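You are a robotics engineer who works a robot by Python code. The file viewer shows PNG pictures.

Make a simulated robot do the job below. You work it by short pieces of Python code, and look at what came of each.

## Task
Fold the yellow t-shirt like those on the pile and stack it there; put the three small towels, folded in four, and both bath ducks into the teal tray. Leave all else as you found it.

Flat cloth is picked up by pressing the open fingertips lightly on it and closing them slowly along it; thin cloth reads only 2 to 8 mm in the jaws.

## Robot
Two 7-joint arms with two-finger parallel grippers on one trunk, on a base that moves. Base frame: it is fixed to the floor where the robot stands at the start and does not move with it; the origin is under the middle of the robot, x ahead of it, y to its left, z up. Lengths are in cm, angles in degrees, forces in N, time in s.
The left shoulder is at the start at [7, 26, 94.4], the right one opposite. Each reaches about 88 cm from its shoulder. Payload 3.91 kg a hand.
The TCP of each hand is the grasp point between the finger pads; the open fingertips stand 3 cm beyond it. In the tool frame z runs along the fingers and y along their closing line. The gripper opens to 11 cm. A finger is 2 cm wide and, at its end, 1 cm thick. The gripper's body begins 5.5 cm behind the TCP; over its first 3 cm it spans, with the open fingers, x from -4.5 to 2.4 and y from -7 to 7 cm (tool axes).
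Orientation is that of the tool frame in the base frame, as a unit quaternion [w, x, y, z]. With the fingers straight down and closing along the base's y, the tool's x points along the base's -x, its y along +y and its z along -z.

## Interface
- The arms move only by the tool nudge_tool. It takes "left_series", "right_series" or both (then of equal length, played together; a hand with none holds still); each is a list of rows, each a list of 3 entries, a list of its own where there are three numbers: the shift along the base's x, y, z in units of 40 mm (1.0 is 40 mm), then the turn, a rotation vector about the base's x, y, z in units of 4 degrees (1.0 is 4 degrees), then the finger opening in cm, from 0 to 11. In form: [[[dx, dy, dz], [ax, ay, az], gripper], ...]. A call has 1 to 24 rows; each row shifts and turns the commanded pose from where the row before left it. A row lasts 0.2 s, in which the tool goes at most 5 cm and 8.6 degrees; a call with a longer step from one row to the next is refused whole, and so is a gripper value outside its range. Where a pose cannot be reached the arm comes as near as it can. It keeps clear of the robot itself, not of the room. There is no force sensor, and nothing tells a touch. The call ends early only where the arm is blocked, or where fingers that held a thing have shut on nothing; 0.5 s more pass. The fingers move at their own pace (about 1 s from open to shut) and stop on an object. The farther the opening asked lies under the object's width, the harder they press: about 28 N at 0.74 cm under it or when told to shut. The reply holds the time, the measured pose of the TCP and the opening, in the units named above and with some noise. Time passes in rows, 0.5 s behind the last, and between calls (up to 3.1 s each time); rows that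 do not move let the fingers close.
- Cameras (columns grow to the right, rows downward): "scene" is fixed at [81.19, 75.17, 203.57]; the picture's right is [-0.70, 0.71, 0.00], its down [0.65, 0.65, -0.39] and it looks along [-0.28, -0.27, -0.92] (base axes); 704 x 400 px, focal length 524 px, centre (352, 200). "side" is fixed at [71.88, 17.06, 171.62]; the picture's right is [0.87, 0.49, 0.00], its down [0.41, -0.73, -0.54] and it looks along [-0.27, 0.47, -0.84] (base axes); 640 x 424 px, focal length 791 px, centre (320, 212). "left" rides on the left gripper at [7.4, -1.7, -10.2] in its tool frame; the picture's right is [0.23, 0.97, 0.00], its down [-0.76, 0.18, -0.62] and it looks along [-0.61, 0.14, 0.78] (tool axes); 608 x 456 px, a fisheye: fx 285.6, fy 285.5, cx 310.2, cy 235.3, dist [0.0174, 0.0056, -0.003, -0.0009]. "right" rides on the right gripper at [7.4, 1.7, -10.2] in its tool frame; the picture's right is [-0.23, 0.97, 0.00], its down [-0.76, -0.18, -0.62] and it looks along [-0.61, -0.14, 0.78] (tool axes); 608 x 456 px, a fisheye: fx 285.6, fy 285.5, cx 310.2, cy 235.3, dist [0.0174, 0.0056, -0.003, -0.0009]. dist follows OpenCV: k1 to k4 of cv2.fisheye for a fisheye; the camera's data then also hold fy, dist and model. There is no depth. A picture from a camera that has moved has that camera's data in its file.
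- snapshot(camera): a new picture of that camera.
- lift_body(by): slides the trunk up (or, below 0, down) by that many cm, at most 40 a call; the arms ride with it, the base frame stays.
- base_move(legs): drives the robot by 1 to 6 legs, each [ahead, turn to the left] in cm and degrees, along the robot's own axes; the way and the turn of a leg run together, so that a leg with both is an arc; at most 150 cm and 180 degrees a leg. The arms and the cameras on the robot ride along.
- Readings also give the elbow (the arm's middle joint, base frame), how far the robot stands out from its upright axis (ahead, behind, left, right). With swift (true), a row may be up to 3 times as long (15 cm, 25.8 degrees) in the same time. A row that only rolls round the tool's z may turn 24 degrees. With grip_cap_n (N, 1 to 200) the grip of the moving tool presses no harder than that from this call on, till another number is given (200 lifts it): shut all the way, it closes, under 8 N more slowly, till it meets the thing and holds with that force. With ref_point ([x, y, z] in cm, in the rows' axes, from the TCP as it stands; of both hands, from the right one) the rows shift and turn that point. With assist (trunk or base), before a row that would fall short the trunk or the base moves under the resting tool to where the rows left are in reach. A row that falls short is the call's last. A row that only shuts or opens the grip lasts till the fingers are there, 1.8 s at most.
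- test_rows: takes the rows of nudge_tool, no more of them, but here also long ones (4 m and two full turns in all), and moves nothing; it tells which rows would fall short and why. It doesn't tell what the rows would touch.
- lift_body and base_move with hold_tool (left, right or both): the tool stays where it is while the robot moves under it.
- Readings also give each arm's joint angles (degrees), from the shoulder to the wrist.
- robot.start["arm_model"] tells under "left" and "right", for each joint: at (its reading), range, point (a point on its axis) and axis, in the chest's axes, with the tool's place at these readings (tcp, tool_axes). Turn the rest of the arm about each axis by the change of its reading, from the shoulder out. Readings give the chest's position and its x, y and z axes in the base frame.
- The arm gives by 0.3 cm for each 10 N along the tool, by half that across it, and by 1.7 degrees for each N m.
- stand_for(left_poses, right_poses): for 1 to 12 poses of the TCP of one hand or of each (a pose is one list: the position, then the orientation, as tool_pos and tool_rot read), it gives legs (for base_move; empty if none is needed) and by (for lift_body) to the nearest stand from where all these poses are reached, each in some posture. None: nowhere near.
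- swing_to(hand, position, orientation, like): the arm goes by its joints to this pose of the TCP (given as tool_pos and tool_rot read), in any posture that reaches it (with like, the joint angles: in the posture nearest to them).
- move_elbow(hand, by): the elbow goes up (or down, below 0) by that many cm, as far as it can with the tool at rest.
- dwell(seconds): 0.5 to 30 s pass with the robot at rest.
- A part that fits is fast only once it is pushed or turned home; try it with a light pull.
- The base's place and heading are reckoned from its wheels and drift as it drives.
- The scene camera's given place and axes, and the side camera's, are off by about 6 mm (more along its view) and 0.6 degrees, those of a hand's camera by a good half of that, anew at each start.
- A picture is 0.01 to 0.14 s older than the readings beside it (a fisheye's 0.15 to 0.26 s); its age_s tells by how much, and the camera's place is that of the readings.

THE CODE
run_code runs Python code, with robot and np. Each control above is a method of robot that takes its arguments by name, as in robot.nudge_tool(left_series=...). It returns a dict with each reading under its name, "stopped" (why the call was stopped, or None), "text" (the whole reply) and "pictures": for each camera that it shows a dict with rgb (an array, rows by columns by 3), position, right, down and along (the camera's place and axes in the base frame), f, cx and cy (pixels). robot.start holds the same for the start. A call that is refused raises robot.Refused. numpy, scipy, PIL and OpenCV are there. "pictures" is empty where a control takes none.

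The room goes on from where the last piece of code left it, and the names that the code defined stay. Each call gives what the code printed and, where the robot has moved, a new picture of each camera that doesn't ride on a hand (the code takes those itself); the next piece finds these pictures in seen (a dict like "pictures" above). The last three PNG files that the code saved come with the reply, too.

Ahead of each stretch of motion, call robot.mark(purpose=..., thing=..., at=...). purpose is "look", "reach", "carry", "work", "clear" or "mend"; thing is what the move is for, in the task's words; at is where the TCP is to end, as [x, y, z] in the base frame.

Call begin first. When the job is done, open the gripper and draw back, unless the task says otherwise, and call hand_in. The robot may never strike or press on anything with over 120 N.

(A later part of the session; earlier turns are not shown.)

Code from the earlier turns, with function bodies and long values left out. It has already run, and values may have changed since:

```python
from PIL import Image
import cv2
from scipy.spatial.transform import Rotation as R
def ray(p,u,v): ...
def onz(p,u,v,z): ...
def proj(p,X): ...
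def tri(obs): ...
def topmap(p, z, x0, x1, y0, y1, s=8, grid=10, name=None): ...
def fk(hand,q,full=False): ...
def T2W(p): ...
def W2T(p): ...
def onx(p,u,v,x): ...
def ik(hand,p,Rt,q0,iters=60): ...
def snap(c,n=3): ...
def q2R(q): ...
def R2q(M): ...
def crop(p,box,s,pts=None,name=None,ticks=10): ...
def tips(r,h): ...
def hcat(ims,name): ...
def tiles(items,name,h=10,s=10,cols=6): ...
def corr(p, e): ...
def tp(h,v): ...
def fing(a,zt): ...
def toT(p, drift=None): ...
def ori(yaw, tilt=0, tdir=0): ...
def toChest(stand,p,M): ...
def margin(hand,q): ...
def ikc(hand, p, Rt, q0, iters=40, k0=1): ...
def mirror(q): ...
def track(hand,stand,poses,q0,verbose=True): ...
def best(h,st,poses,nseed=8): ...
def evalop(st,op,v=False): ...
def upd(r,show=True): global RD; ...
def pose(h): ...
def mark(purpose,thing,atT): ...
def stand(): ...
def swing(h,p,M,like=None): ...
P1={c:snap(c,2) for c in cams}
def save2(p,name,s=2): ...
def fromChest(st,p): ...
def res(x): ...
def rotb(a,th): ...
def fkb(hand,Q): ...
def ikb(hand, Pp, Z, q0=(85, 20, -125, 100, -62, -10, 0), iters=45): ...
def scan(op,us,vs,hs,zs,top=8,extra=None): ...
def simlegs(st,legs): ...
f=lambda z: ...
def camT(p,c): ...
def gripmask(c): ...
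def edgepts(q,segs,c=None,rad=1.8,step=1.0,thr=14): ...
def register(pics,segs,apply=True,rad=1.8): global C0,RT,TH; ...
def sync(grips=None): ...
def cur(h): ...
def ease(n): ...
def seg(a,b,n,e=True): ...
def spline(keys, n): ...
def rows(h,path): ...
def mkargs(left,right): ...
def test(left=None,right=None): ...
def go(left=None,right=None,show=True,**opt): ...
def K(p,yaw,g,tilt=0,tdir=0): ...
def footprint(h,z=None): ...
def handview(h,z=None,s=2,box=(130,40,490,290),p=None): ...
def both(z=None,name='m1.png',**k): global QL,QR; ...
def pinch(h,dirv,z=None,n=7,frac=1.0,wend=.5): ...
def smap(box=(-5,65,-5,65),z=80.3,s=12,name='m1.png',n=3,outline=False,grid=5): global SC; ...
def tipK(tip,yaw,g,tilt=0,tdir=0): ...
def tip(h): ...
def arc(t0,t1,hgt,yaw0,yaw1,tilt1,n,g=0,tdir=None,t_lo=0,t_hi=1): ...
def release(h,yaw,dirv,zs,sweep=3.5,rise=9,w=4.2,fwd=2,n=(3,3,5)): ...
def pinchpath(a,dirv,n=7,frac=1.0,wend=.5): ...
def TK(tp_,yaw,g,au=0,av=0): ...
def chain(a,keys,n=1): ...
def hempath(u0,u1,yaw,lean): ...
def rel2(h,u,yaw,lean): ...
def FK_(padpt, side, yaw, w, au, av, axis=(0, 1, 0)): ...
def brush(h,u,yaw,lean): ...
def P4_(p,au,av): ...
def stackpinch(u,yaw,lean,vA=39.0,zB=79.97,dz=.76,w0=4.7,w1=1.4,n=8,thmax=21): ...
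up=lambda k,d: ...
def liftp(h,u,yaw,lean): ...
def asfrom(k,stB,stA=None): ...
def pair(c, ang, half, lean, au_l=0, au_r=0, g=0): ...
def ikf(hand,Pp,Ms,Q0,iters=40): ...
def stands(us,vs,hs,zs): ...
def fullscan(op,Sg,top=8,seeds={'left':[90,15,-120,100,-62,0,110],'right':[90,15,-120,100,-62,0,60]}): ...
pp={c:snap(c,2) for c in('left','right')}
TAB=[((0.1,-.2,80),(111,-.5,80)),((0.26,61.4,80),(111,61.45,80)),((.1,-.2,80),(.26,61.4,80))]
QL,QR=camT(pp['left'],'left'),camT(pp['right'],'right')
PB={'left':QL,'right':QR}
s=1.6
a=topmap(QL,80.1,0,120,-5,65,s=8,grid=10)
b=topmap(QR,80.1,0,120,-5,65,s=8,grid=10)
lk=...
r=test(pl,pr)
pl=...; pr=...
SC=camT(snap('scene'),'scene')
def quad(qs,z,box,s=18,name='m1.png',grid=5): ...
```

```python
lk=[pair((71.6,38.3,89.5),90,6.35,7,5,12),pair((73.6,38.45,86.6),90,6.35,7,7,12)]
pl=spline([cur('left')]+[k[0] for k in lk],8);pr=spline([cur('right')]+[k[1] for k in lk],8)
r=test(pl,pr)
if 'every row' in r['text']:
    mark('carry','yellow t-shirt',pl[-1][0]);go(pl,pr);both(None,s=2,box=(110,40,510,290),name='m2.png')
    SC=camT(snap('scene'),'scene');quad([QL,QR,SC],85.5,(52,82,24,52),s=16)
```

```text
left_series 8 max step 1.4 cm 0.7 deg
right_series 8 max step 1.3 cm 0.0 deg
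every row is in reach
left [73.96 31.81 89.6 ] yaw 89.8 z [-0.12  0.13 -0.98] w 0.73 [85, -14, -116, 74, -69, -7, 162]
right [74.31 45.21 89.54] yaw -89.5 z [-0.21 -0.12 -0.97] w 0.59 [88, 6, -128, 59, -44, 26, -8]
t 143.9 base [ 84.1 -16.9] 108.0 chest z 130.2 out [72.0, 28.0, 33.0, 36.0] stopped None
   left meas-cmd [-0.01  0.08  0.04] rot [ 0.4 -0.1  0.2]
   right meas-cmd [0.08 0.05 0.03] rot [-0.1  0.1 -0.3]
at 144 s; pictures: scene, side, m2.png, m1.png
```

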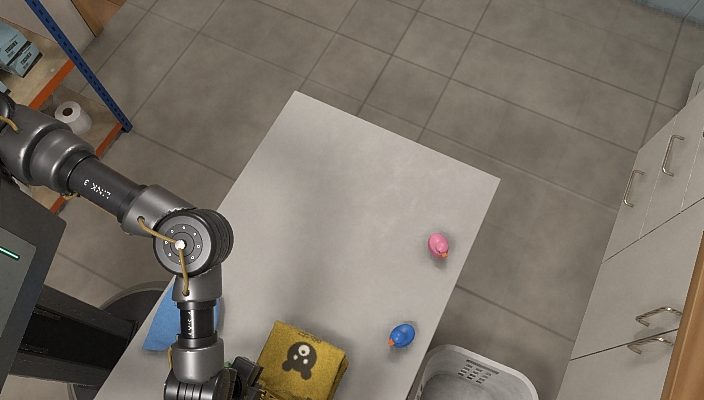

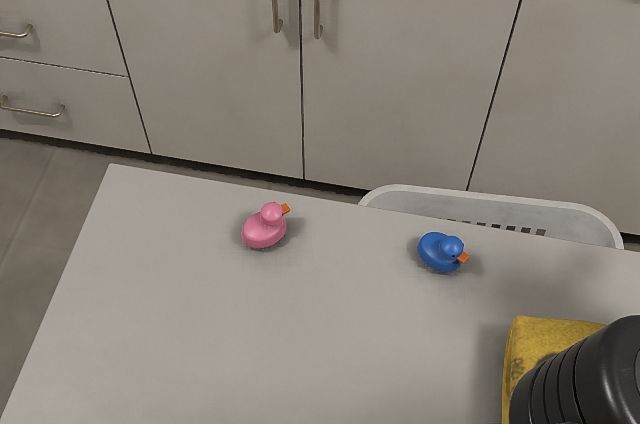

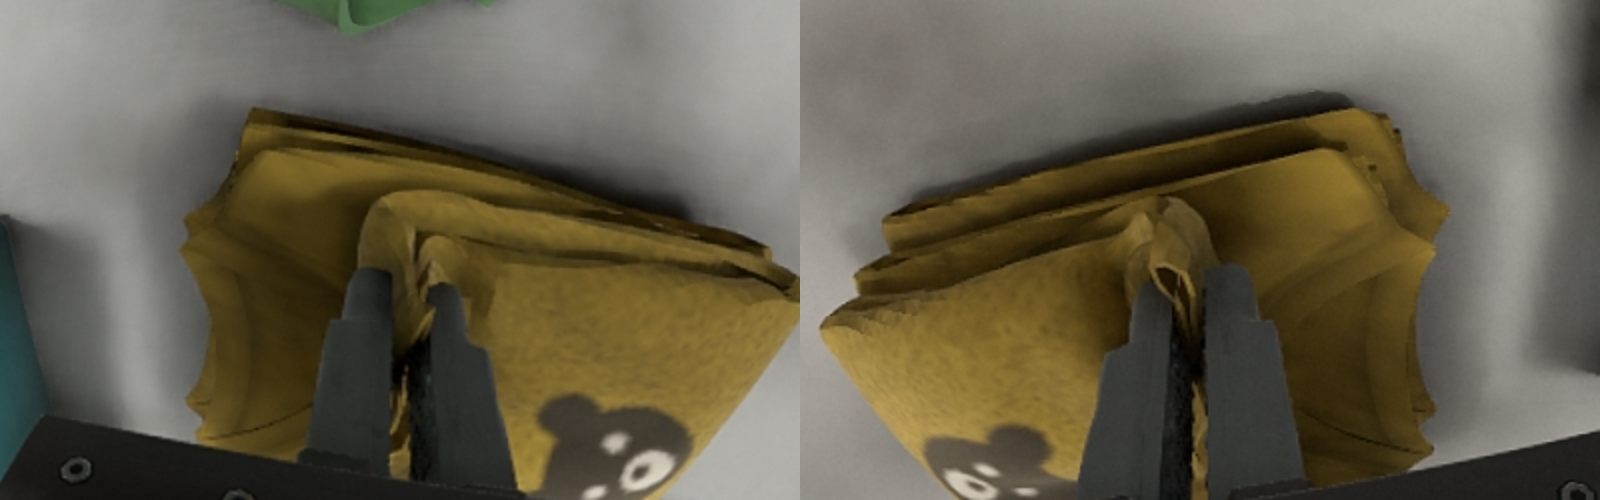

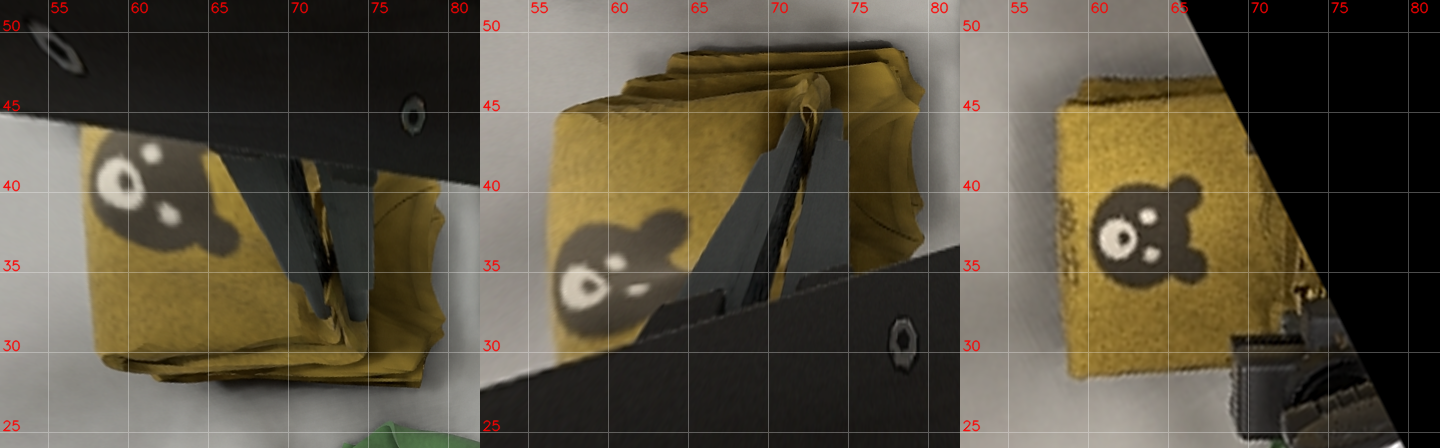

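```python
lk=[pair((75.9,38.45,86.4),90,6.35,7,0,3,g=4.6),pair((80.2,38.5,86.5),90,6.35,7,-8,-8,g=4.6),pair((79,38.5,90),90,6.6,7,-6,-6,g=4.6),pair((74,38.5,95),90,7,7,0,0,g=4.6)]
pl=chain(cur('left'),[k[0] for k in lk[:2]],4)+spline([k[0] for k in lk[1:]],6);pr=chain(cur('right'),[k[1] for k in lk[:2]],4)+spline([k[1] for k in lk[1:]],6)
r=test(pl,pr)
if 'every row' in r['text']:
    mark('clear','yellow t-shirt',pl[-1][0]);go(pl,pr);both(None,s=2,box=(110,20,510,290),name='m2.png')
    SC=camT(snap('scene'),'scene');quad([QL,QR,SC],86,(54,84,24,52),s=16)
```

```text
left_series 14 max step 2.1 cm 2.0 deg
right_series 14 max step 2.1 cm 2.7 deg
every row is in reach
left [74.   31.15 97.99] yaw 90.1 z [ 0.    0.12 -0.99] w 4.62 [90, -7, -103, 86, -75, -6, 165]
right [74.05 45.89 98.06] yaw -90.1 z [ 0.   -0.12 -0.99] w 4.62 [94, -3, -124, 47, -68, 32, -18]
t 147.2 base [ 84.1 -16.9] 108.0 chest z 130.28 out [73.0, 28.0, 32.0, 32.0] stopped None
   left meas-cmd [0.   0.01 0.01] rot [ 0.1 -0.1  0.1]
   right meas-cmd [0.05 0.03 0.08] rot [-0.1 -0.2 -0.1]
at 147 s; pictures: scene, side, m2.png, m1.png
```

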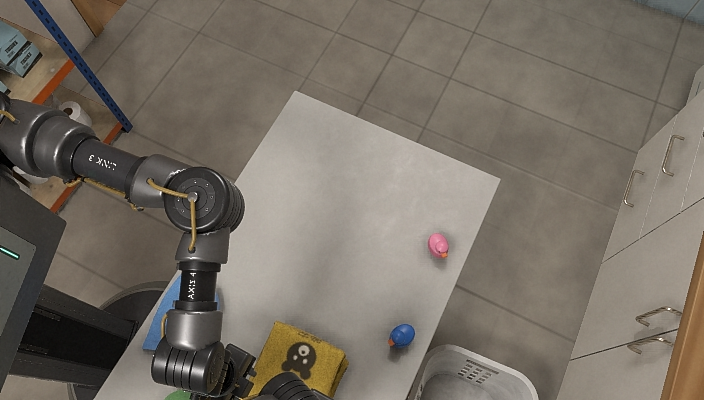

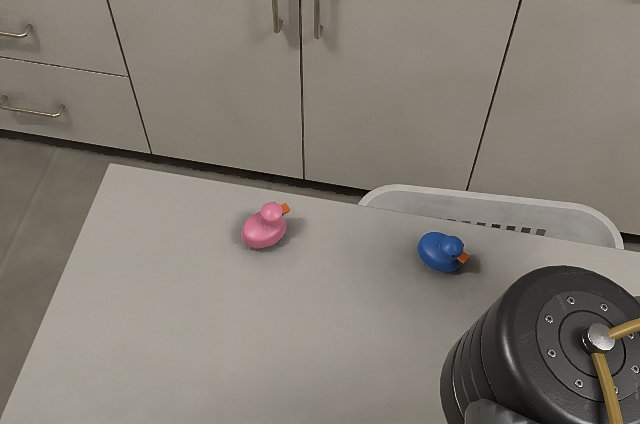

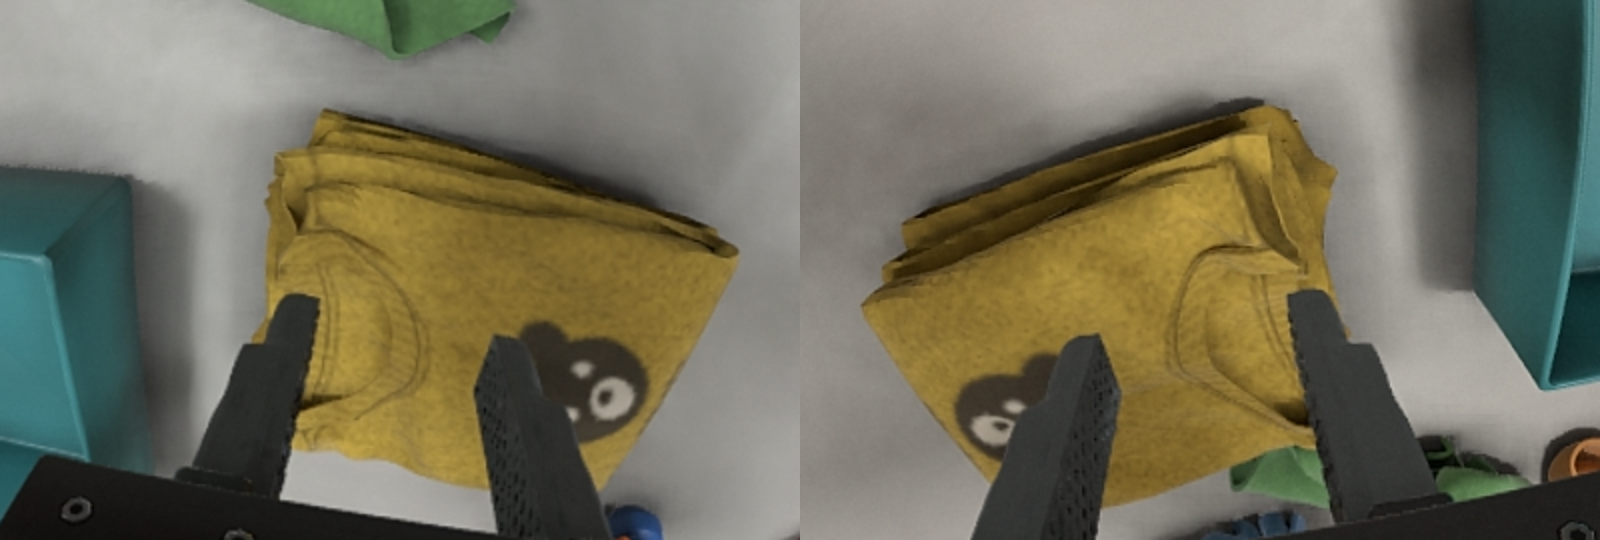

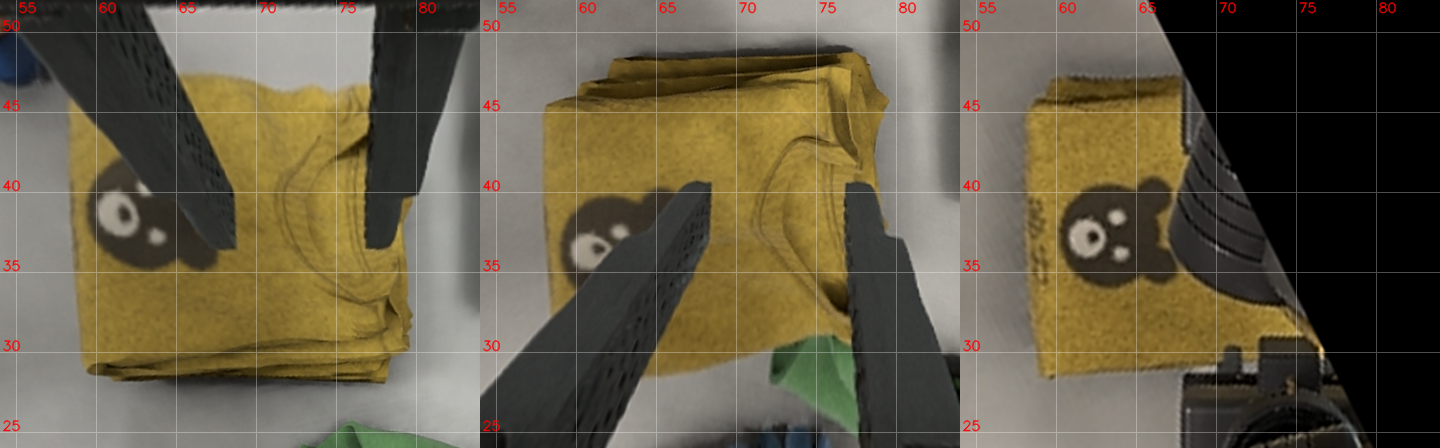

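```python
a=crop(QL,(225,60,335,260),6);b=crop(QR,(280,60,390,260),6);hcat([a,b],'m1.png')
```

```text
at 147 s; pictures: m1.png
```

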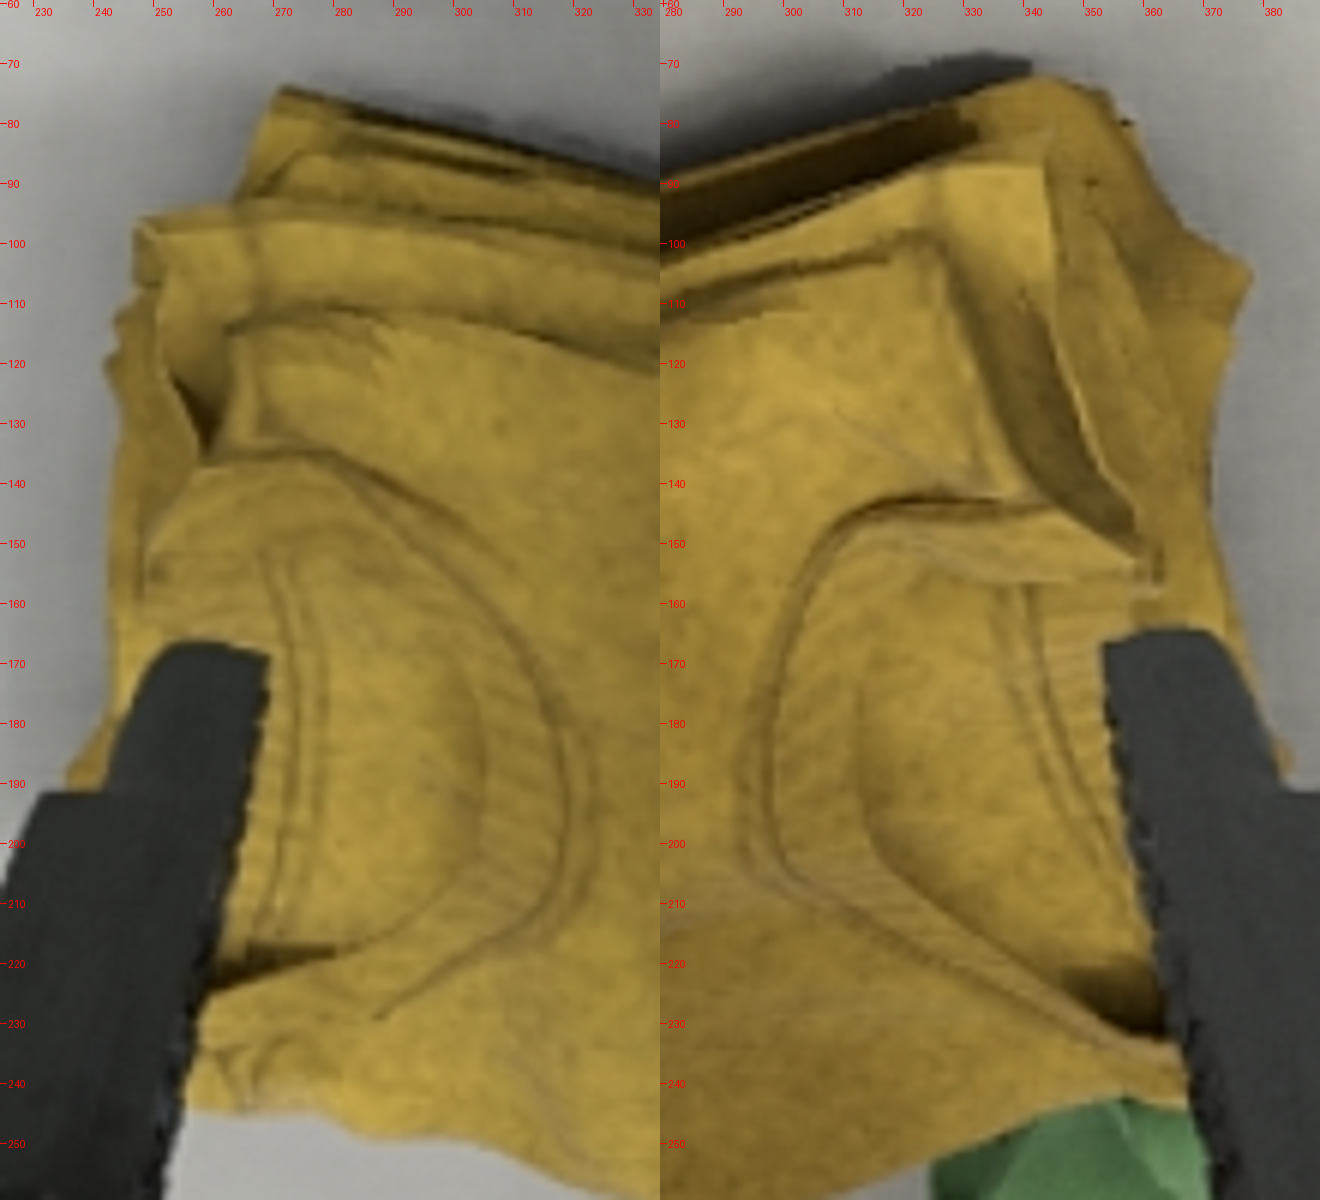

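```python
print('bear nose',tri([(QL,110+600/2,20+397/2),(QR,110+(995-800)/2,20+428/2)]))
quad([camT(P1['scene'],'scene'),PB['right']],80.4,(52,84,-4,24),s=22)
crop(PB['right'],(380,120,608,250),6,name='m2.png')
```

```text
bear nose (array([62.48, 37.77, 87.47]), [0.36, 0.36])
at 147 s; pictures: m1.png, m2.png
```

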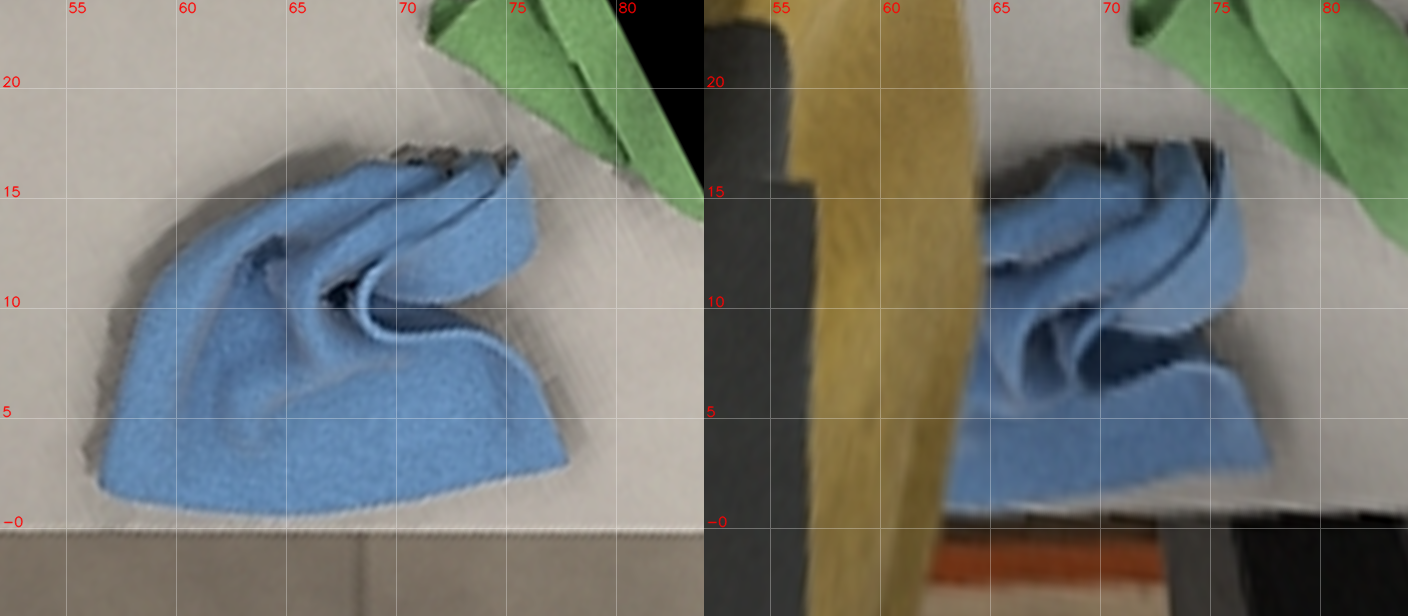

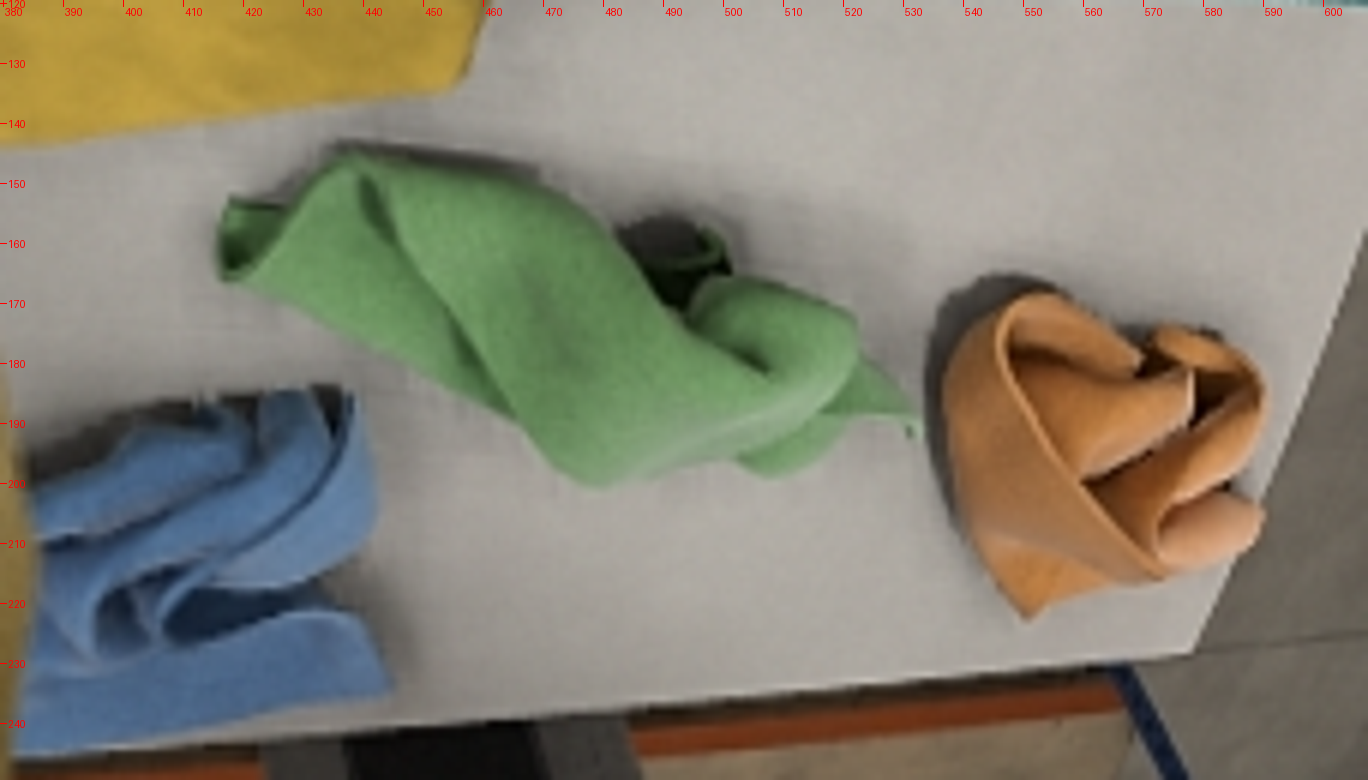

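```python
def sweep(qs,box,zs,s=6,win=1.0,hp=.7):
    sc=[]
    for z in zs:
        g=[topmap(q,z,*box,s=s,grid=0).astype(np.float32).mean(2) for q in qs];g=[a/(cv2.GaussianBlur(a,(0,0),hp*s)+3)-1 for a in g]
        g=[a-cv2.GaussianBlur(a,(0,0),hp*s) for a in g];B=lambda a:cv2.GaussianBlur(a,(0,0),win*s)
        sc.append(np.mean([B(g[i]*g[j])/np.sqrt(B(g[i]**2)*B(g[j]**2)+1e-10) for i in range(len(g)) for j in range(i)],0))
    sc=np.array(sc);return zs[sc.argmax(0)],sc.max(0)
QL4=camT(snap('left',5),'left');QR4=camT(snap('right',5),'right')
Z,c=sweep([QL4,QR4],(56,82,26,50),np.arange(83,90,.1))
for v in range(46,28,-2): print(v,' '.join(('%5.1f'%Z[(50-v)*6,(u-56)*6] if c[(50-v)*6,(u-56)*6]>.35 else '    .') for u in range(58,80,2)))
```

```text
46     .     .     .     .  89.3  89.2  89.1  89.0     .     .     .
44     .     .     .     .     .     .     .     .     .     .     .
42     .     .     .     .     .     .     .  85.8     .     .     .
40     .  87.3  87.6  87.6     .     .     .  86.0  85.8  86.3  86.3
38  88.8     .  84.1  87.7     .     .     .     .  86.4  86.3  86.3
36  88.0  87.8     .     .     .     .     .  86.2  86.3  86.8     .
34     .     .     .     .     .     .     .     .     .     .     .
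32     .     .     .     .     .     .     .     .     .     .     .
30     .     .     .     .     .  86.4  86.2     .     .     .     .
at 147 s; pictures: none, as the robot has not moved
```

```python
mark('reach','blue small towel',pose('left')[0]+[2.2,-6.7,0])
upd(robot.base_move(legs=[[-7,0]]));sync()
aL=TK((58.3,2.3,85.5),0,3.4,0,4);aR=TK((76,3.7,85.5),180,3.4,0,4)
pl=spline([cur('left'),TK((66,17,95),50,4,2,3),TK((59.5,5,89),8,3.4,0,4),aL],15);pr=spline([cur('right'),TK((80,25,95),230,4,-2,-2),TK((77,7,89),188,3.4,0,4),aR],15)
r=test(pl,pr)
if 'every row' in r['text']:
    mark('reach','blue small towel',pl[-1][0]);go(pl,pr);sync();both(80.4)
```

```text
left [76.08 24.63 97.86] yaw 90.1 z [ 0.    0.12 -0.99] w 4.62 [90, -7, -103, 86, -75, -5, 165]
right [76.11 39.32 97.85] yaw -90.1 z [ 0.   -0.13 -0.99] w 4.62 [94, -3, -124, 48, -68, 32, -18]
t 148.9 base [ 86.4 -23.3] 108.1 chest z 130.27 out [73.0, 28.0, 32.0, 32.0] stopped None
left_series 15 max step 2.6 cm 7.5 deg
right_series 15 max step 3.5 cm 7.6 deg
every row is in reach
left [58.31  1.86 88.56] yaw 0.2 z [ 0.    0.07 -1.  ] w 3.33 [82, 24, -122, 132, -66, -32, 86]
right [76.08  3.26 88.64] yaw -179.8 z [ 0.    0.07 -1.  ] w 3.3 [82, -15, -118, 114, -73, -20, 147]
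t 152.5 base [ 86.4 -23.3] 108.1 chest z 130.28 out [50.0, 28.0, 46.0, 33.0] stopped None
   left meas-cmd [ 0.01 -0.23  0.07] rot [-0.2 -0.1  0.2]
   right meas-cmd [ 0.08 -0.23  0.15] rot [-0.2 -0.1  0.2]
at 152 s; pictures: scene, side, m1.png
```

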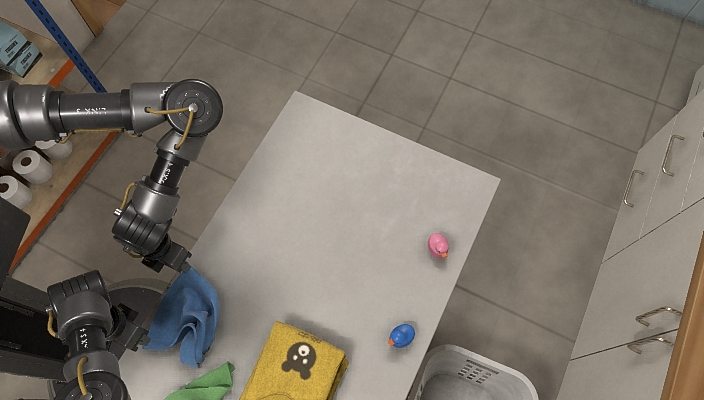

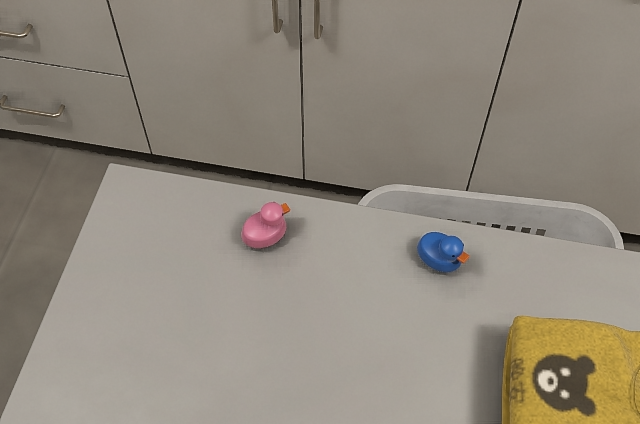

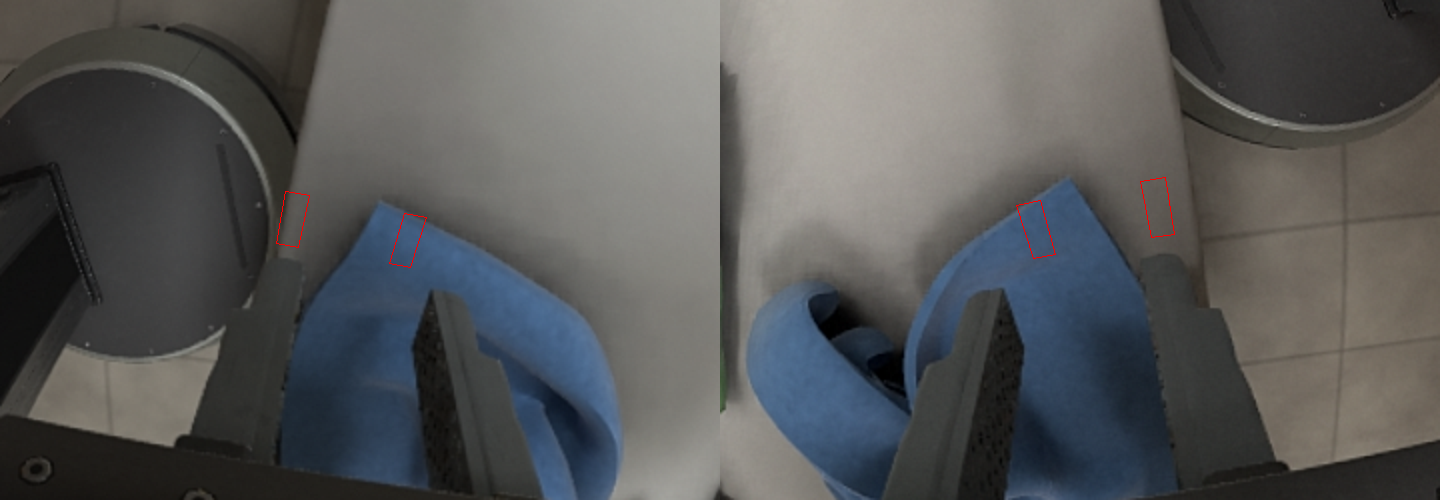

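```python
pp={c:snap(c,2) for c in('left','right')};z=register(pp,TAB,apply=False,rad=1.5)
S1=camT(P1['scene'],'scene')
print(tri([(QL,130+380/2-.25,40+201/2-.25),(S1,*proj(S1,[56.45,1.7,80.4]))]),tri([(QR,130+(1072-720)/2-.25,40+178/2-.25),(S1,*proj(S1,[77.9,2.85,80.4]))]))
quad([QL,QR],80.5,(52,82,-4,18),s=23)
```

```text
left 19; right 27; shift [ 1.01 -0.15 -0.77] inl 14 46 rms 0.133 nx 0 ny 14
(array([56.56,  2.45, 82.06]), [0.08, 0.08]) (array([77.93,  3.58, 81.94]), [0.17, 0.17])
at 152 s; pictures: m1.png
```

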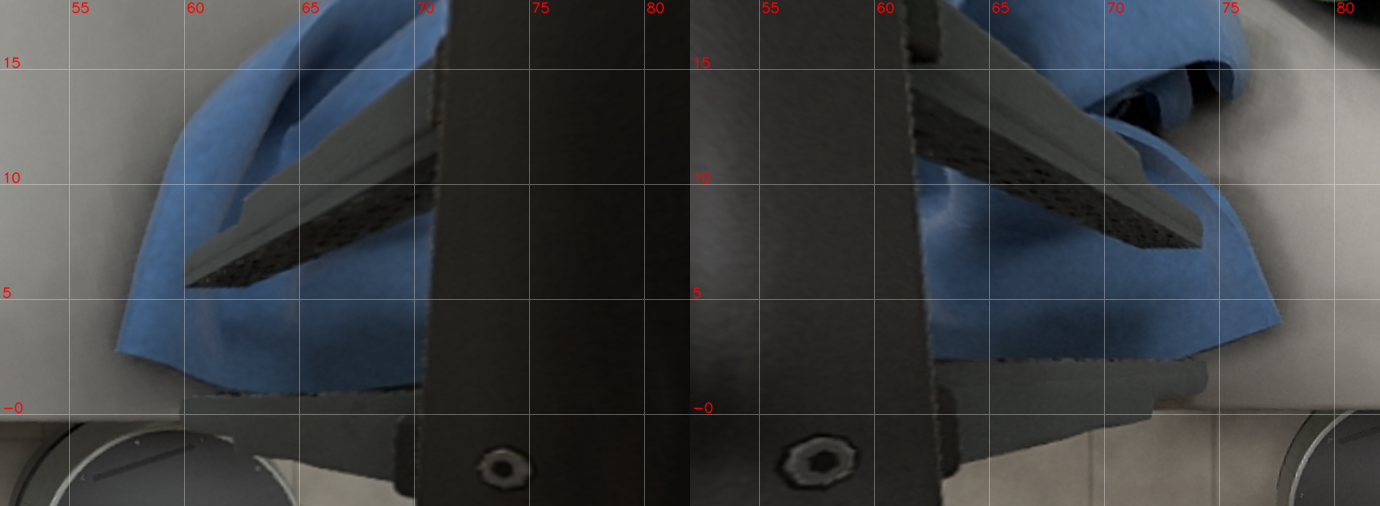

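```python
def edgepinch(inner,dirv,yaw,w0=3.9,zin=80.05,tilt=4,wend=.7,n=6,side_lean=0):
    # inner: xy of the inner finger's pad; dirv: direction from the outer finger to the inner one
    d=np.array([np.cos(np.radians(dirv)),np.sin(np.radians(dirv)),0]);sd=np.array([-d[1],d[0],0]);lv=d*tilt+sd*side_lean
    def P_(w,g=None):
        k=FK_((inner[0],inner[1],zin),-1,yaw,w,lv[0],lv[1],axis=d);return (k[0],k[1],w if g is None else g)
    ws=np.linspace(w0,wend,n+1)
    return P_(w0),[P_(ws[i],ws[i-1]) for i in range(1,n+1)]+[P_(wend),P_(wend,0)]
aL,cL=edgepinch((58.2,4.8),90,0);aR,cR=edgepinch((76.2,5.9),90,180)
pl=spline([cur('left'),up(aL,3),aL],6)+cL;pr=spline([cur('right'),up(aR,3),aR],6)+cR
r=test(pl,pr)
if 'every row' in r['text']:
    mark('work','blue small towel',pl[-1][0]);go(pl,pr);both(None,s=3,box=(200,100,430,270))
```

```text
left_series 14 max step 1.2 cm 0.1 deg
right_series 14 max step 1.2 cm 0.1 deg
every row is in reach
left [58.25  4.22 83.46] yaw -0.4 z [ 0.    0.08 -1.  ] w 0.89 [76, 25, -121, 120, -61, -34, 73]
right [76.19  5.3  83.29] yaw 179.6 z [-0.01  0.08 -1.  ] w 0.49 [76, -12, -123, 106, -67, -24, 138]
t 156.2 base [ 86.4 -23.3] 108.1 chest z 130.21 out [49.0, 28.0, 47.0, 33.0] stopped None
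   left meas-cmd [ 0.05 -0.02  0.44] rot [ 0.6 -0.1 -0.4]
   right meas-cmd [-0.01 -0.04  0.27] rot [ 0.4  0.4 -0.4]
at 156 s; pictures: scene, side, m1.png
```

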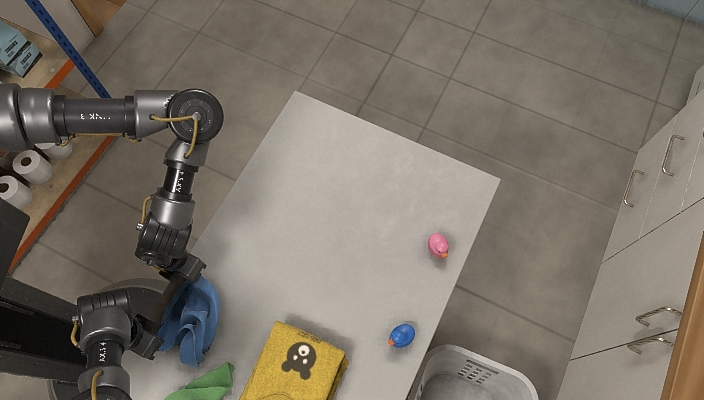

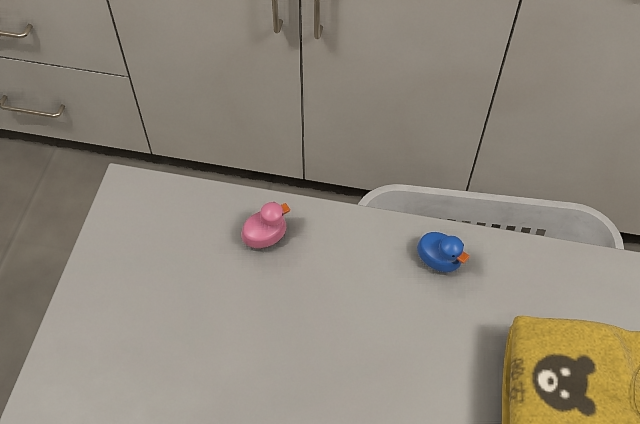

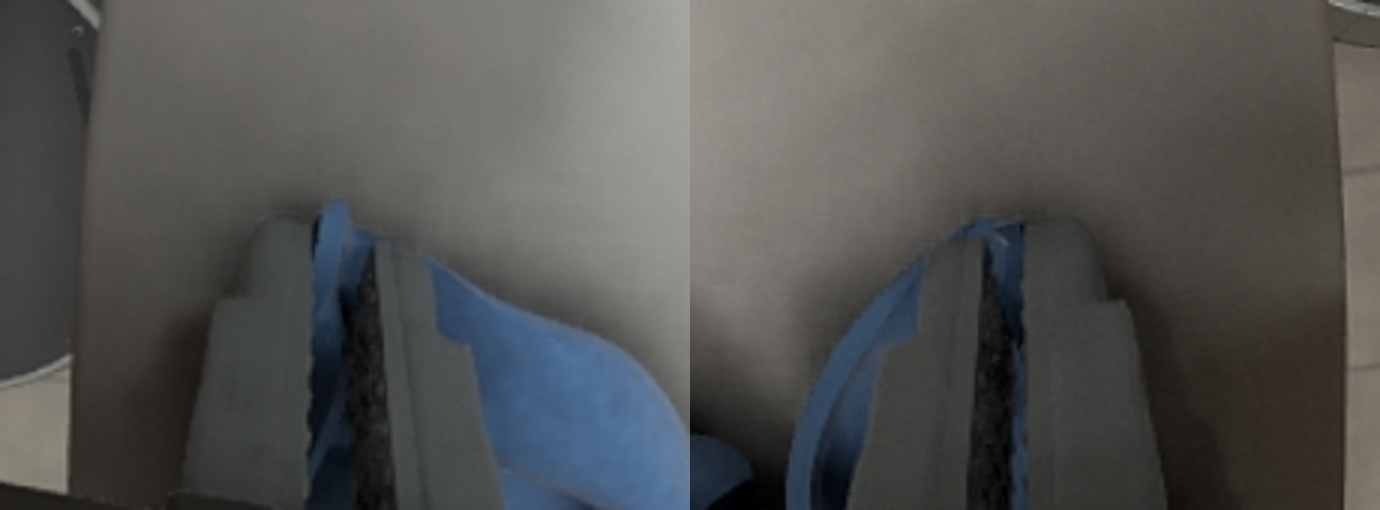

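```python
def RK(x,y,z,ryaw,g,ax=0,ay=0,st=None):
    # fingertip pose in the robot's axes (x ahead, y left; z absolute); ax, ay: finger lean
    st=st or stand();k=TK((x,y,z),ryaw,g,ax,ay);Rz=R.from_euler('z',st[2],degrees=True).as_matrix()
    return (Rz@k[0]+[st[0],st[1],0],Rz@k[1],g)
def toR(p,st=None):
    st=st or stand();return (np.array(p,float)-[st[0],st[1],0])@R.from_euler('z',st[2],degrees=True).as_matrix()
print(toR(tip('left')),toR(tip('right')))
pl=spline([cur('left'),RK(37.5,17.3,88,-105,0,4),RK(42,15,100,-97,0,3),RK(46,12,112,-90,0,0)],14)
pr=spline([cur('right'),RK(33.7,-.5,88,75,0,4),RK(40,-3.2,100,83,0,3),RK(46,-6.5,112,90,0,0)],14)
r=test(pl,pr)
if 'every row' in r['text']:
    mark('carry','blue small towel',pl[-1][0]);go(pl,pr);both(None,box=(130,0,490,290))
```

```text
[35.12030422 18.24837552 80.02558523] [30.58467558  0.79449134 80.02558523]
left_series 14 max step 3.1 cm 1.9 deg
right_series 14 max step 3.2 cm 1.9 deg
every row is in reach
left [ 60.83  16.78 115.05] yaw 17.6 z [ 0.  0. -1.] w 0.43 [120, 17, -110, 114, -69, 22, 96]
right [ 78.28  22.47 115.02] yaw -162.4 z [ 0.    0.01 -1.  ] w 0.43 [118, 10, -106, 108, -71, 22, 99]
t 159.5 base [ 86.4 -23.3] 108.1 chest z 130.24 out [52.0, 28.0, 41.0, 36.0] stopped None
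   left meas-cmd [0.06 0.05 0.05] rot [ 0.1 -0.1 -0.5]
   right meas-cmd [-0.08  0.01  0.02] rot [ 0.5 -0.  -0.5]
at 160 s; pictures: scene, side, m1.png
```

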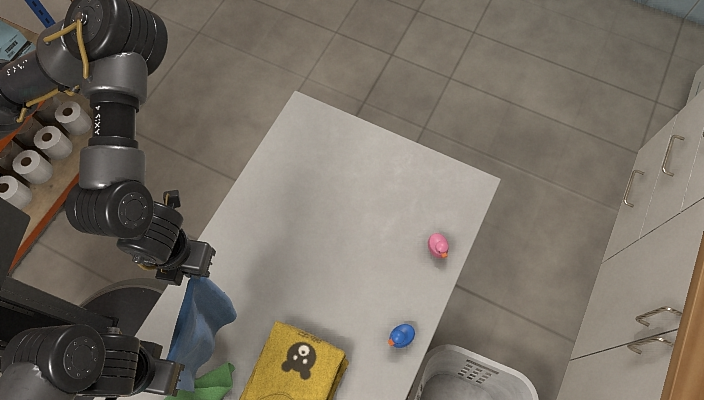

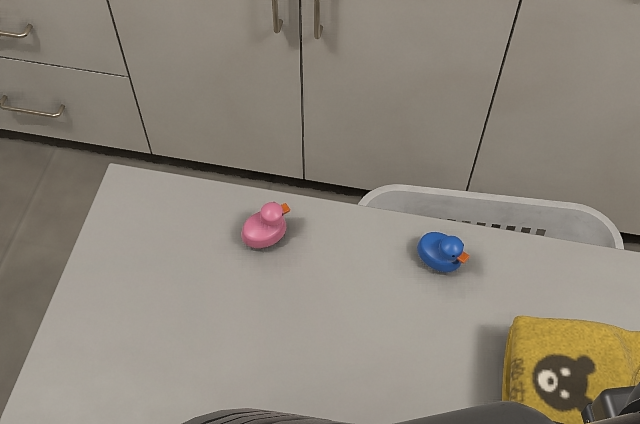

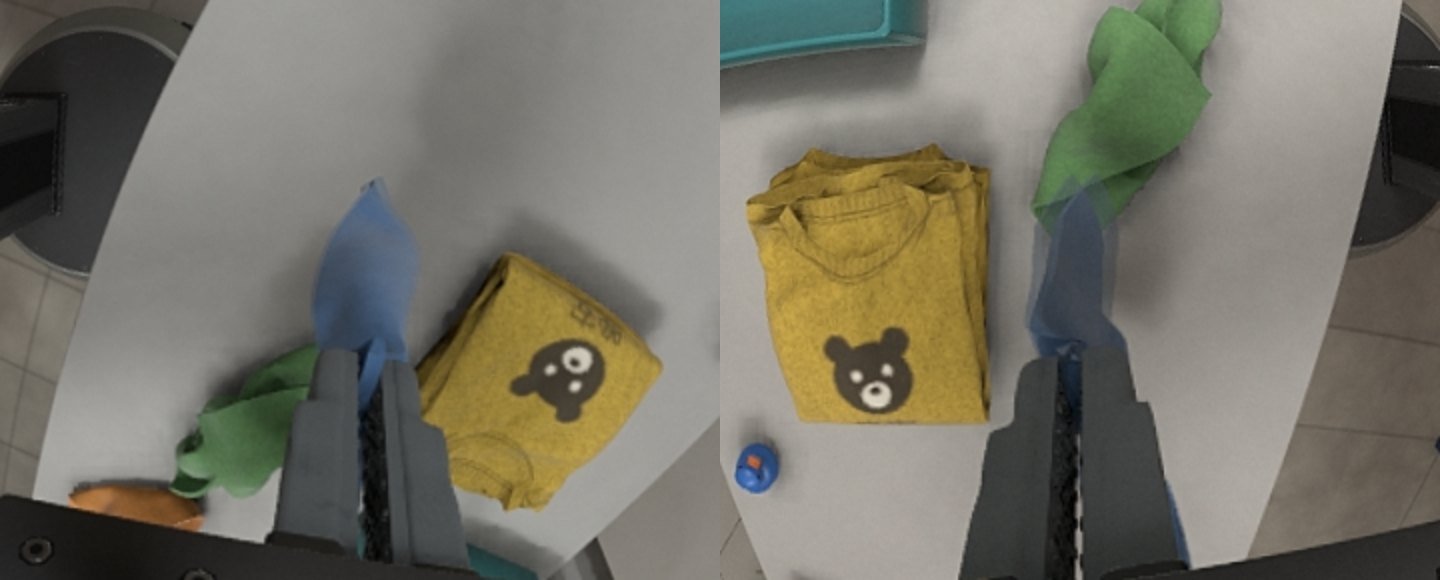

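```python
PC={c:camT(snap(c,1),c) for c in('left','right','scene')}
hcat([crop(PC['left'],(240,60,390,260),4),crop(PC['right'],(240,60,390,260),4)],'m1.png');crop(PC['scene'],(130,250,290,400),6,name='m2.png');crop(PC['right'],(250,0,450,170),6,name='m3.png')
```

```text
at 163 s; pictures: m1.png, m2.png, m3.png
```

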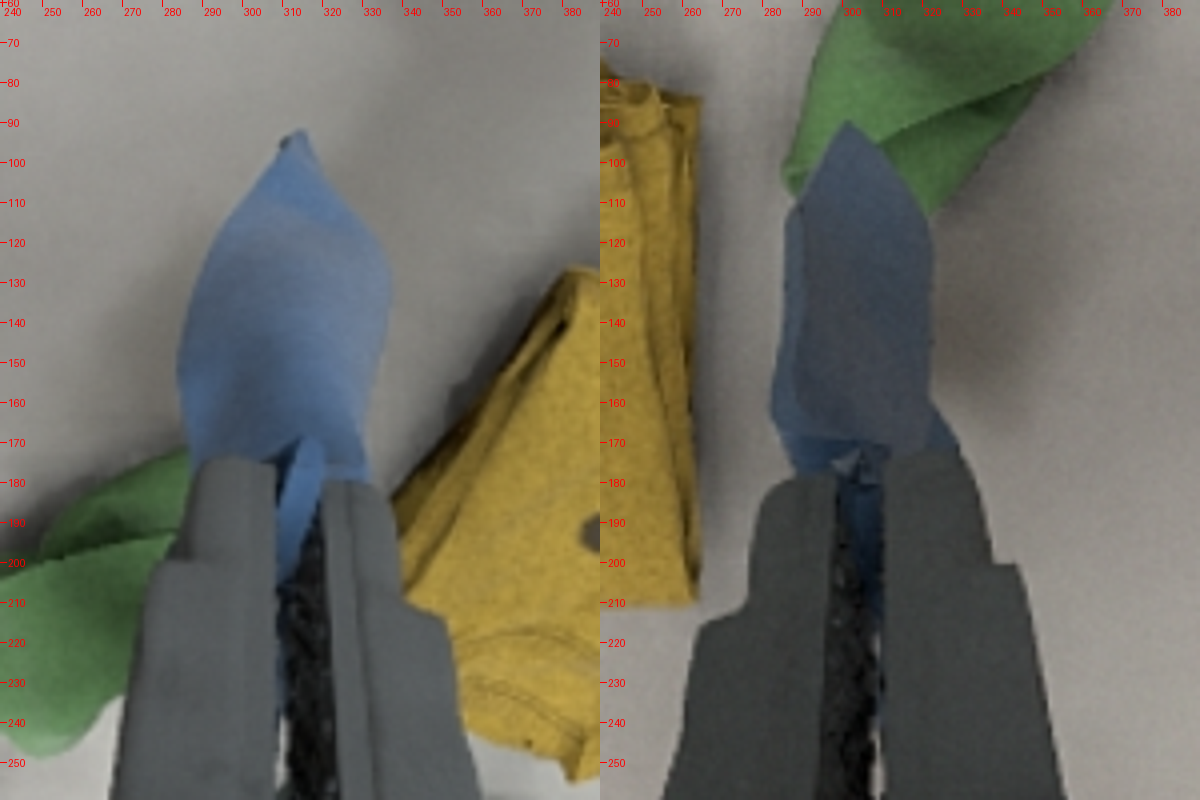

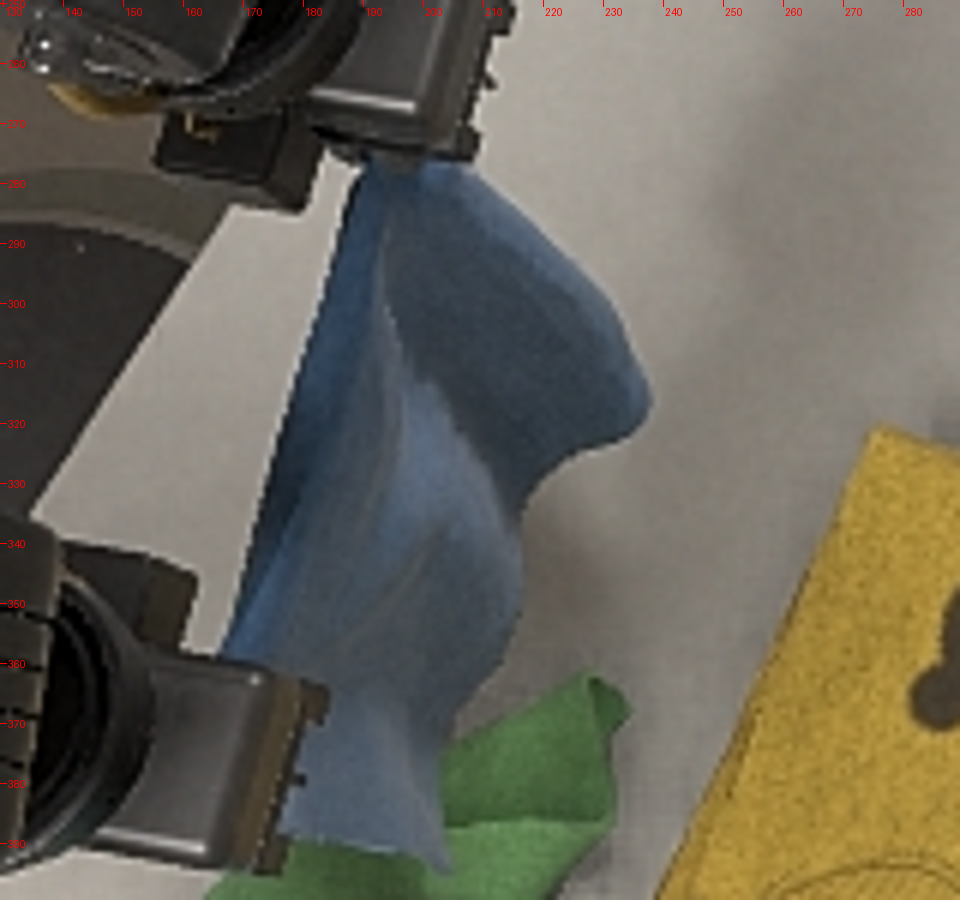

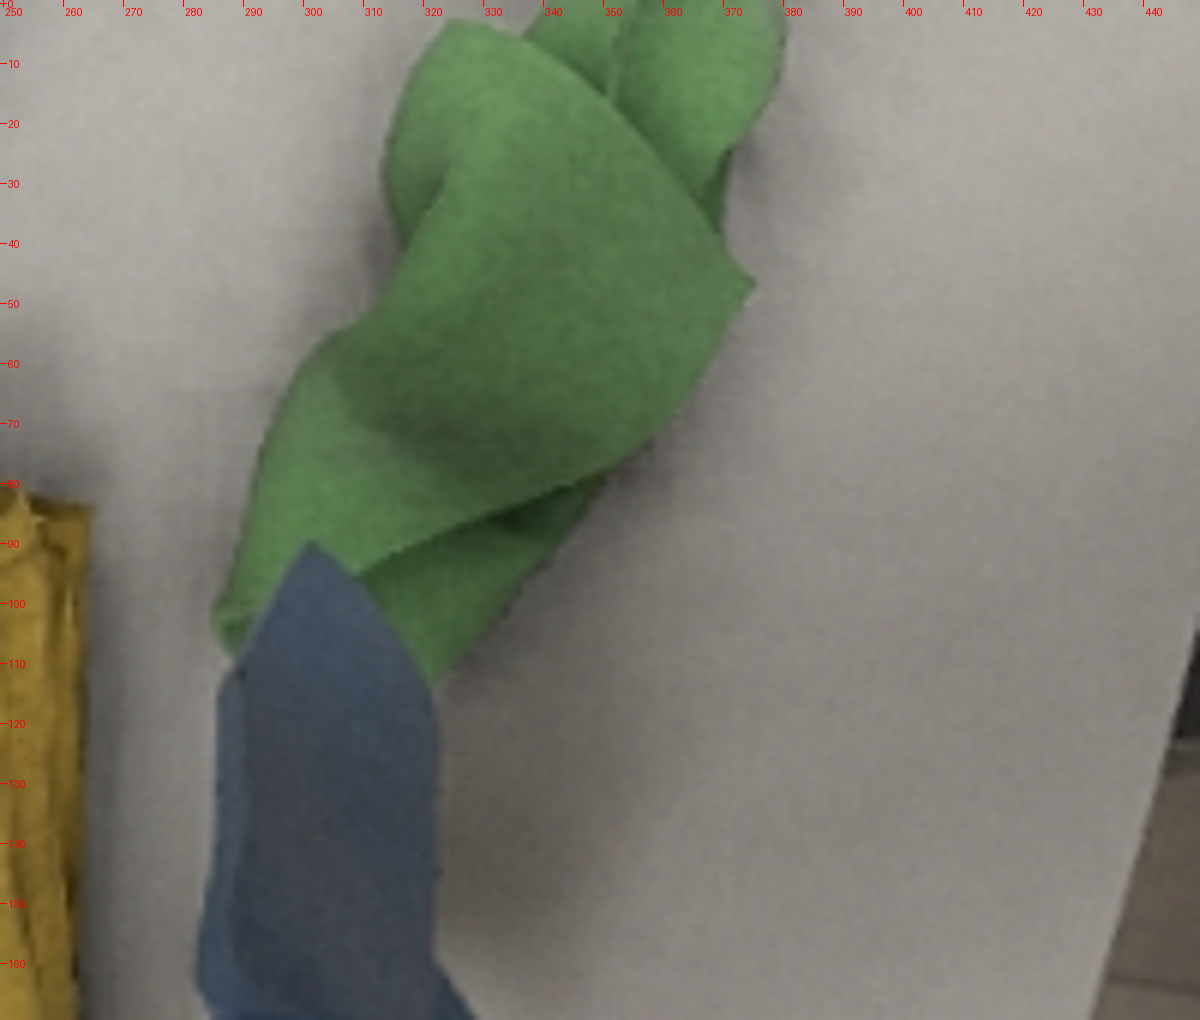

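```python
a=tri([(PC['right'],301.5,89.5),(PC['scene'],204.3,395)]);b=tri([(PC['left'],314,92),(PC['scene'],237,316)])
print(a,toR(a[0]),b,toR(b[0]))
o,d=ray(PC['left'],314,92);print([ (toR(o+d*t).round(1).tolist(),proj(PC['scene'],o+d*t).round().tolist()) for t in range(24,42,3)])
print(toR(tip('left')),proj(PC['scene'],tip('left')),toR(tip('right')),proj(PC['scene'],tip('right')))
save2(PC['left'],'m1.png')
```

```text
(array([79.22, 23.86, 89.62]), [0.17, 0.17]) [47.0549467  -7.75392654 89.62      ] (array([61.36, 17.86, 77.04]), [0.2, 0.2]) [46.88868048 11.08624213 77.04      ]
[([45.6, 15.5, 101.8], [211.0, 270.0]), ([45.8, 14.9, 98.9], [215.0, 276.0]), ([45.9, 14.4, 95.9], [219.0, 282.0]), ([46.1, 13.9, 93.0], [222.0, 288.0]), ([46.3, 13.4, 90.0], [225.0, 294.0]), ([46.5, 12.9, 87.1], [229.0, 299.0])]
[ 46.  12. 112.] [194.15914181 274.07233869] [ 46.   -6.5 112. ] [164.78052876 381.15749485]
at 163 s; pictures: m1.png
```

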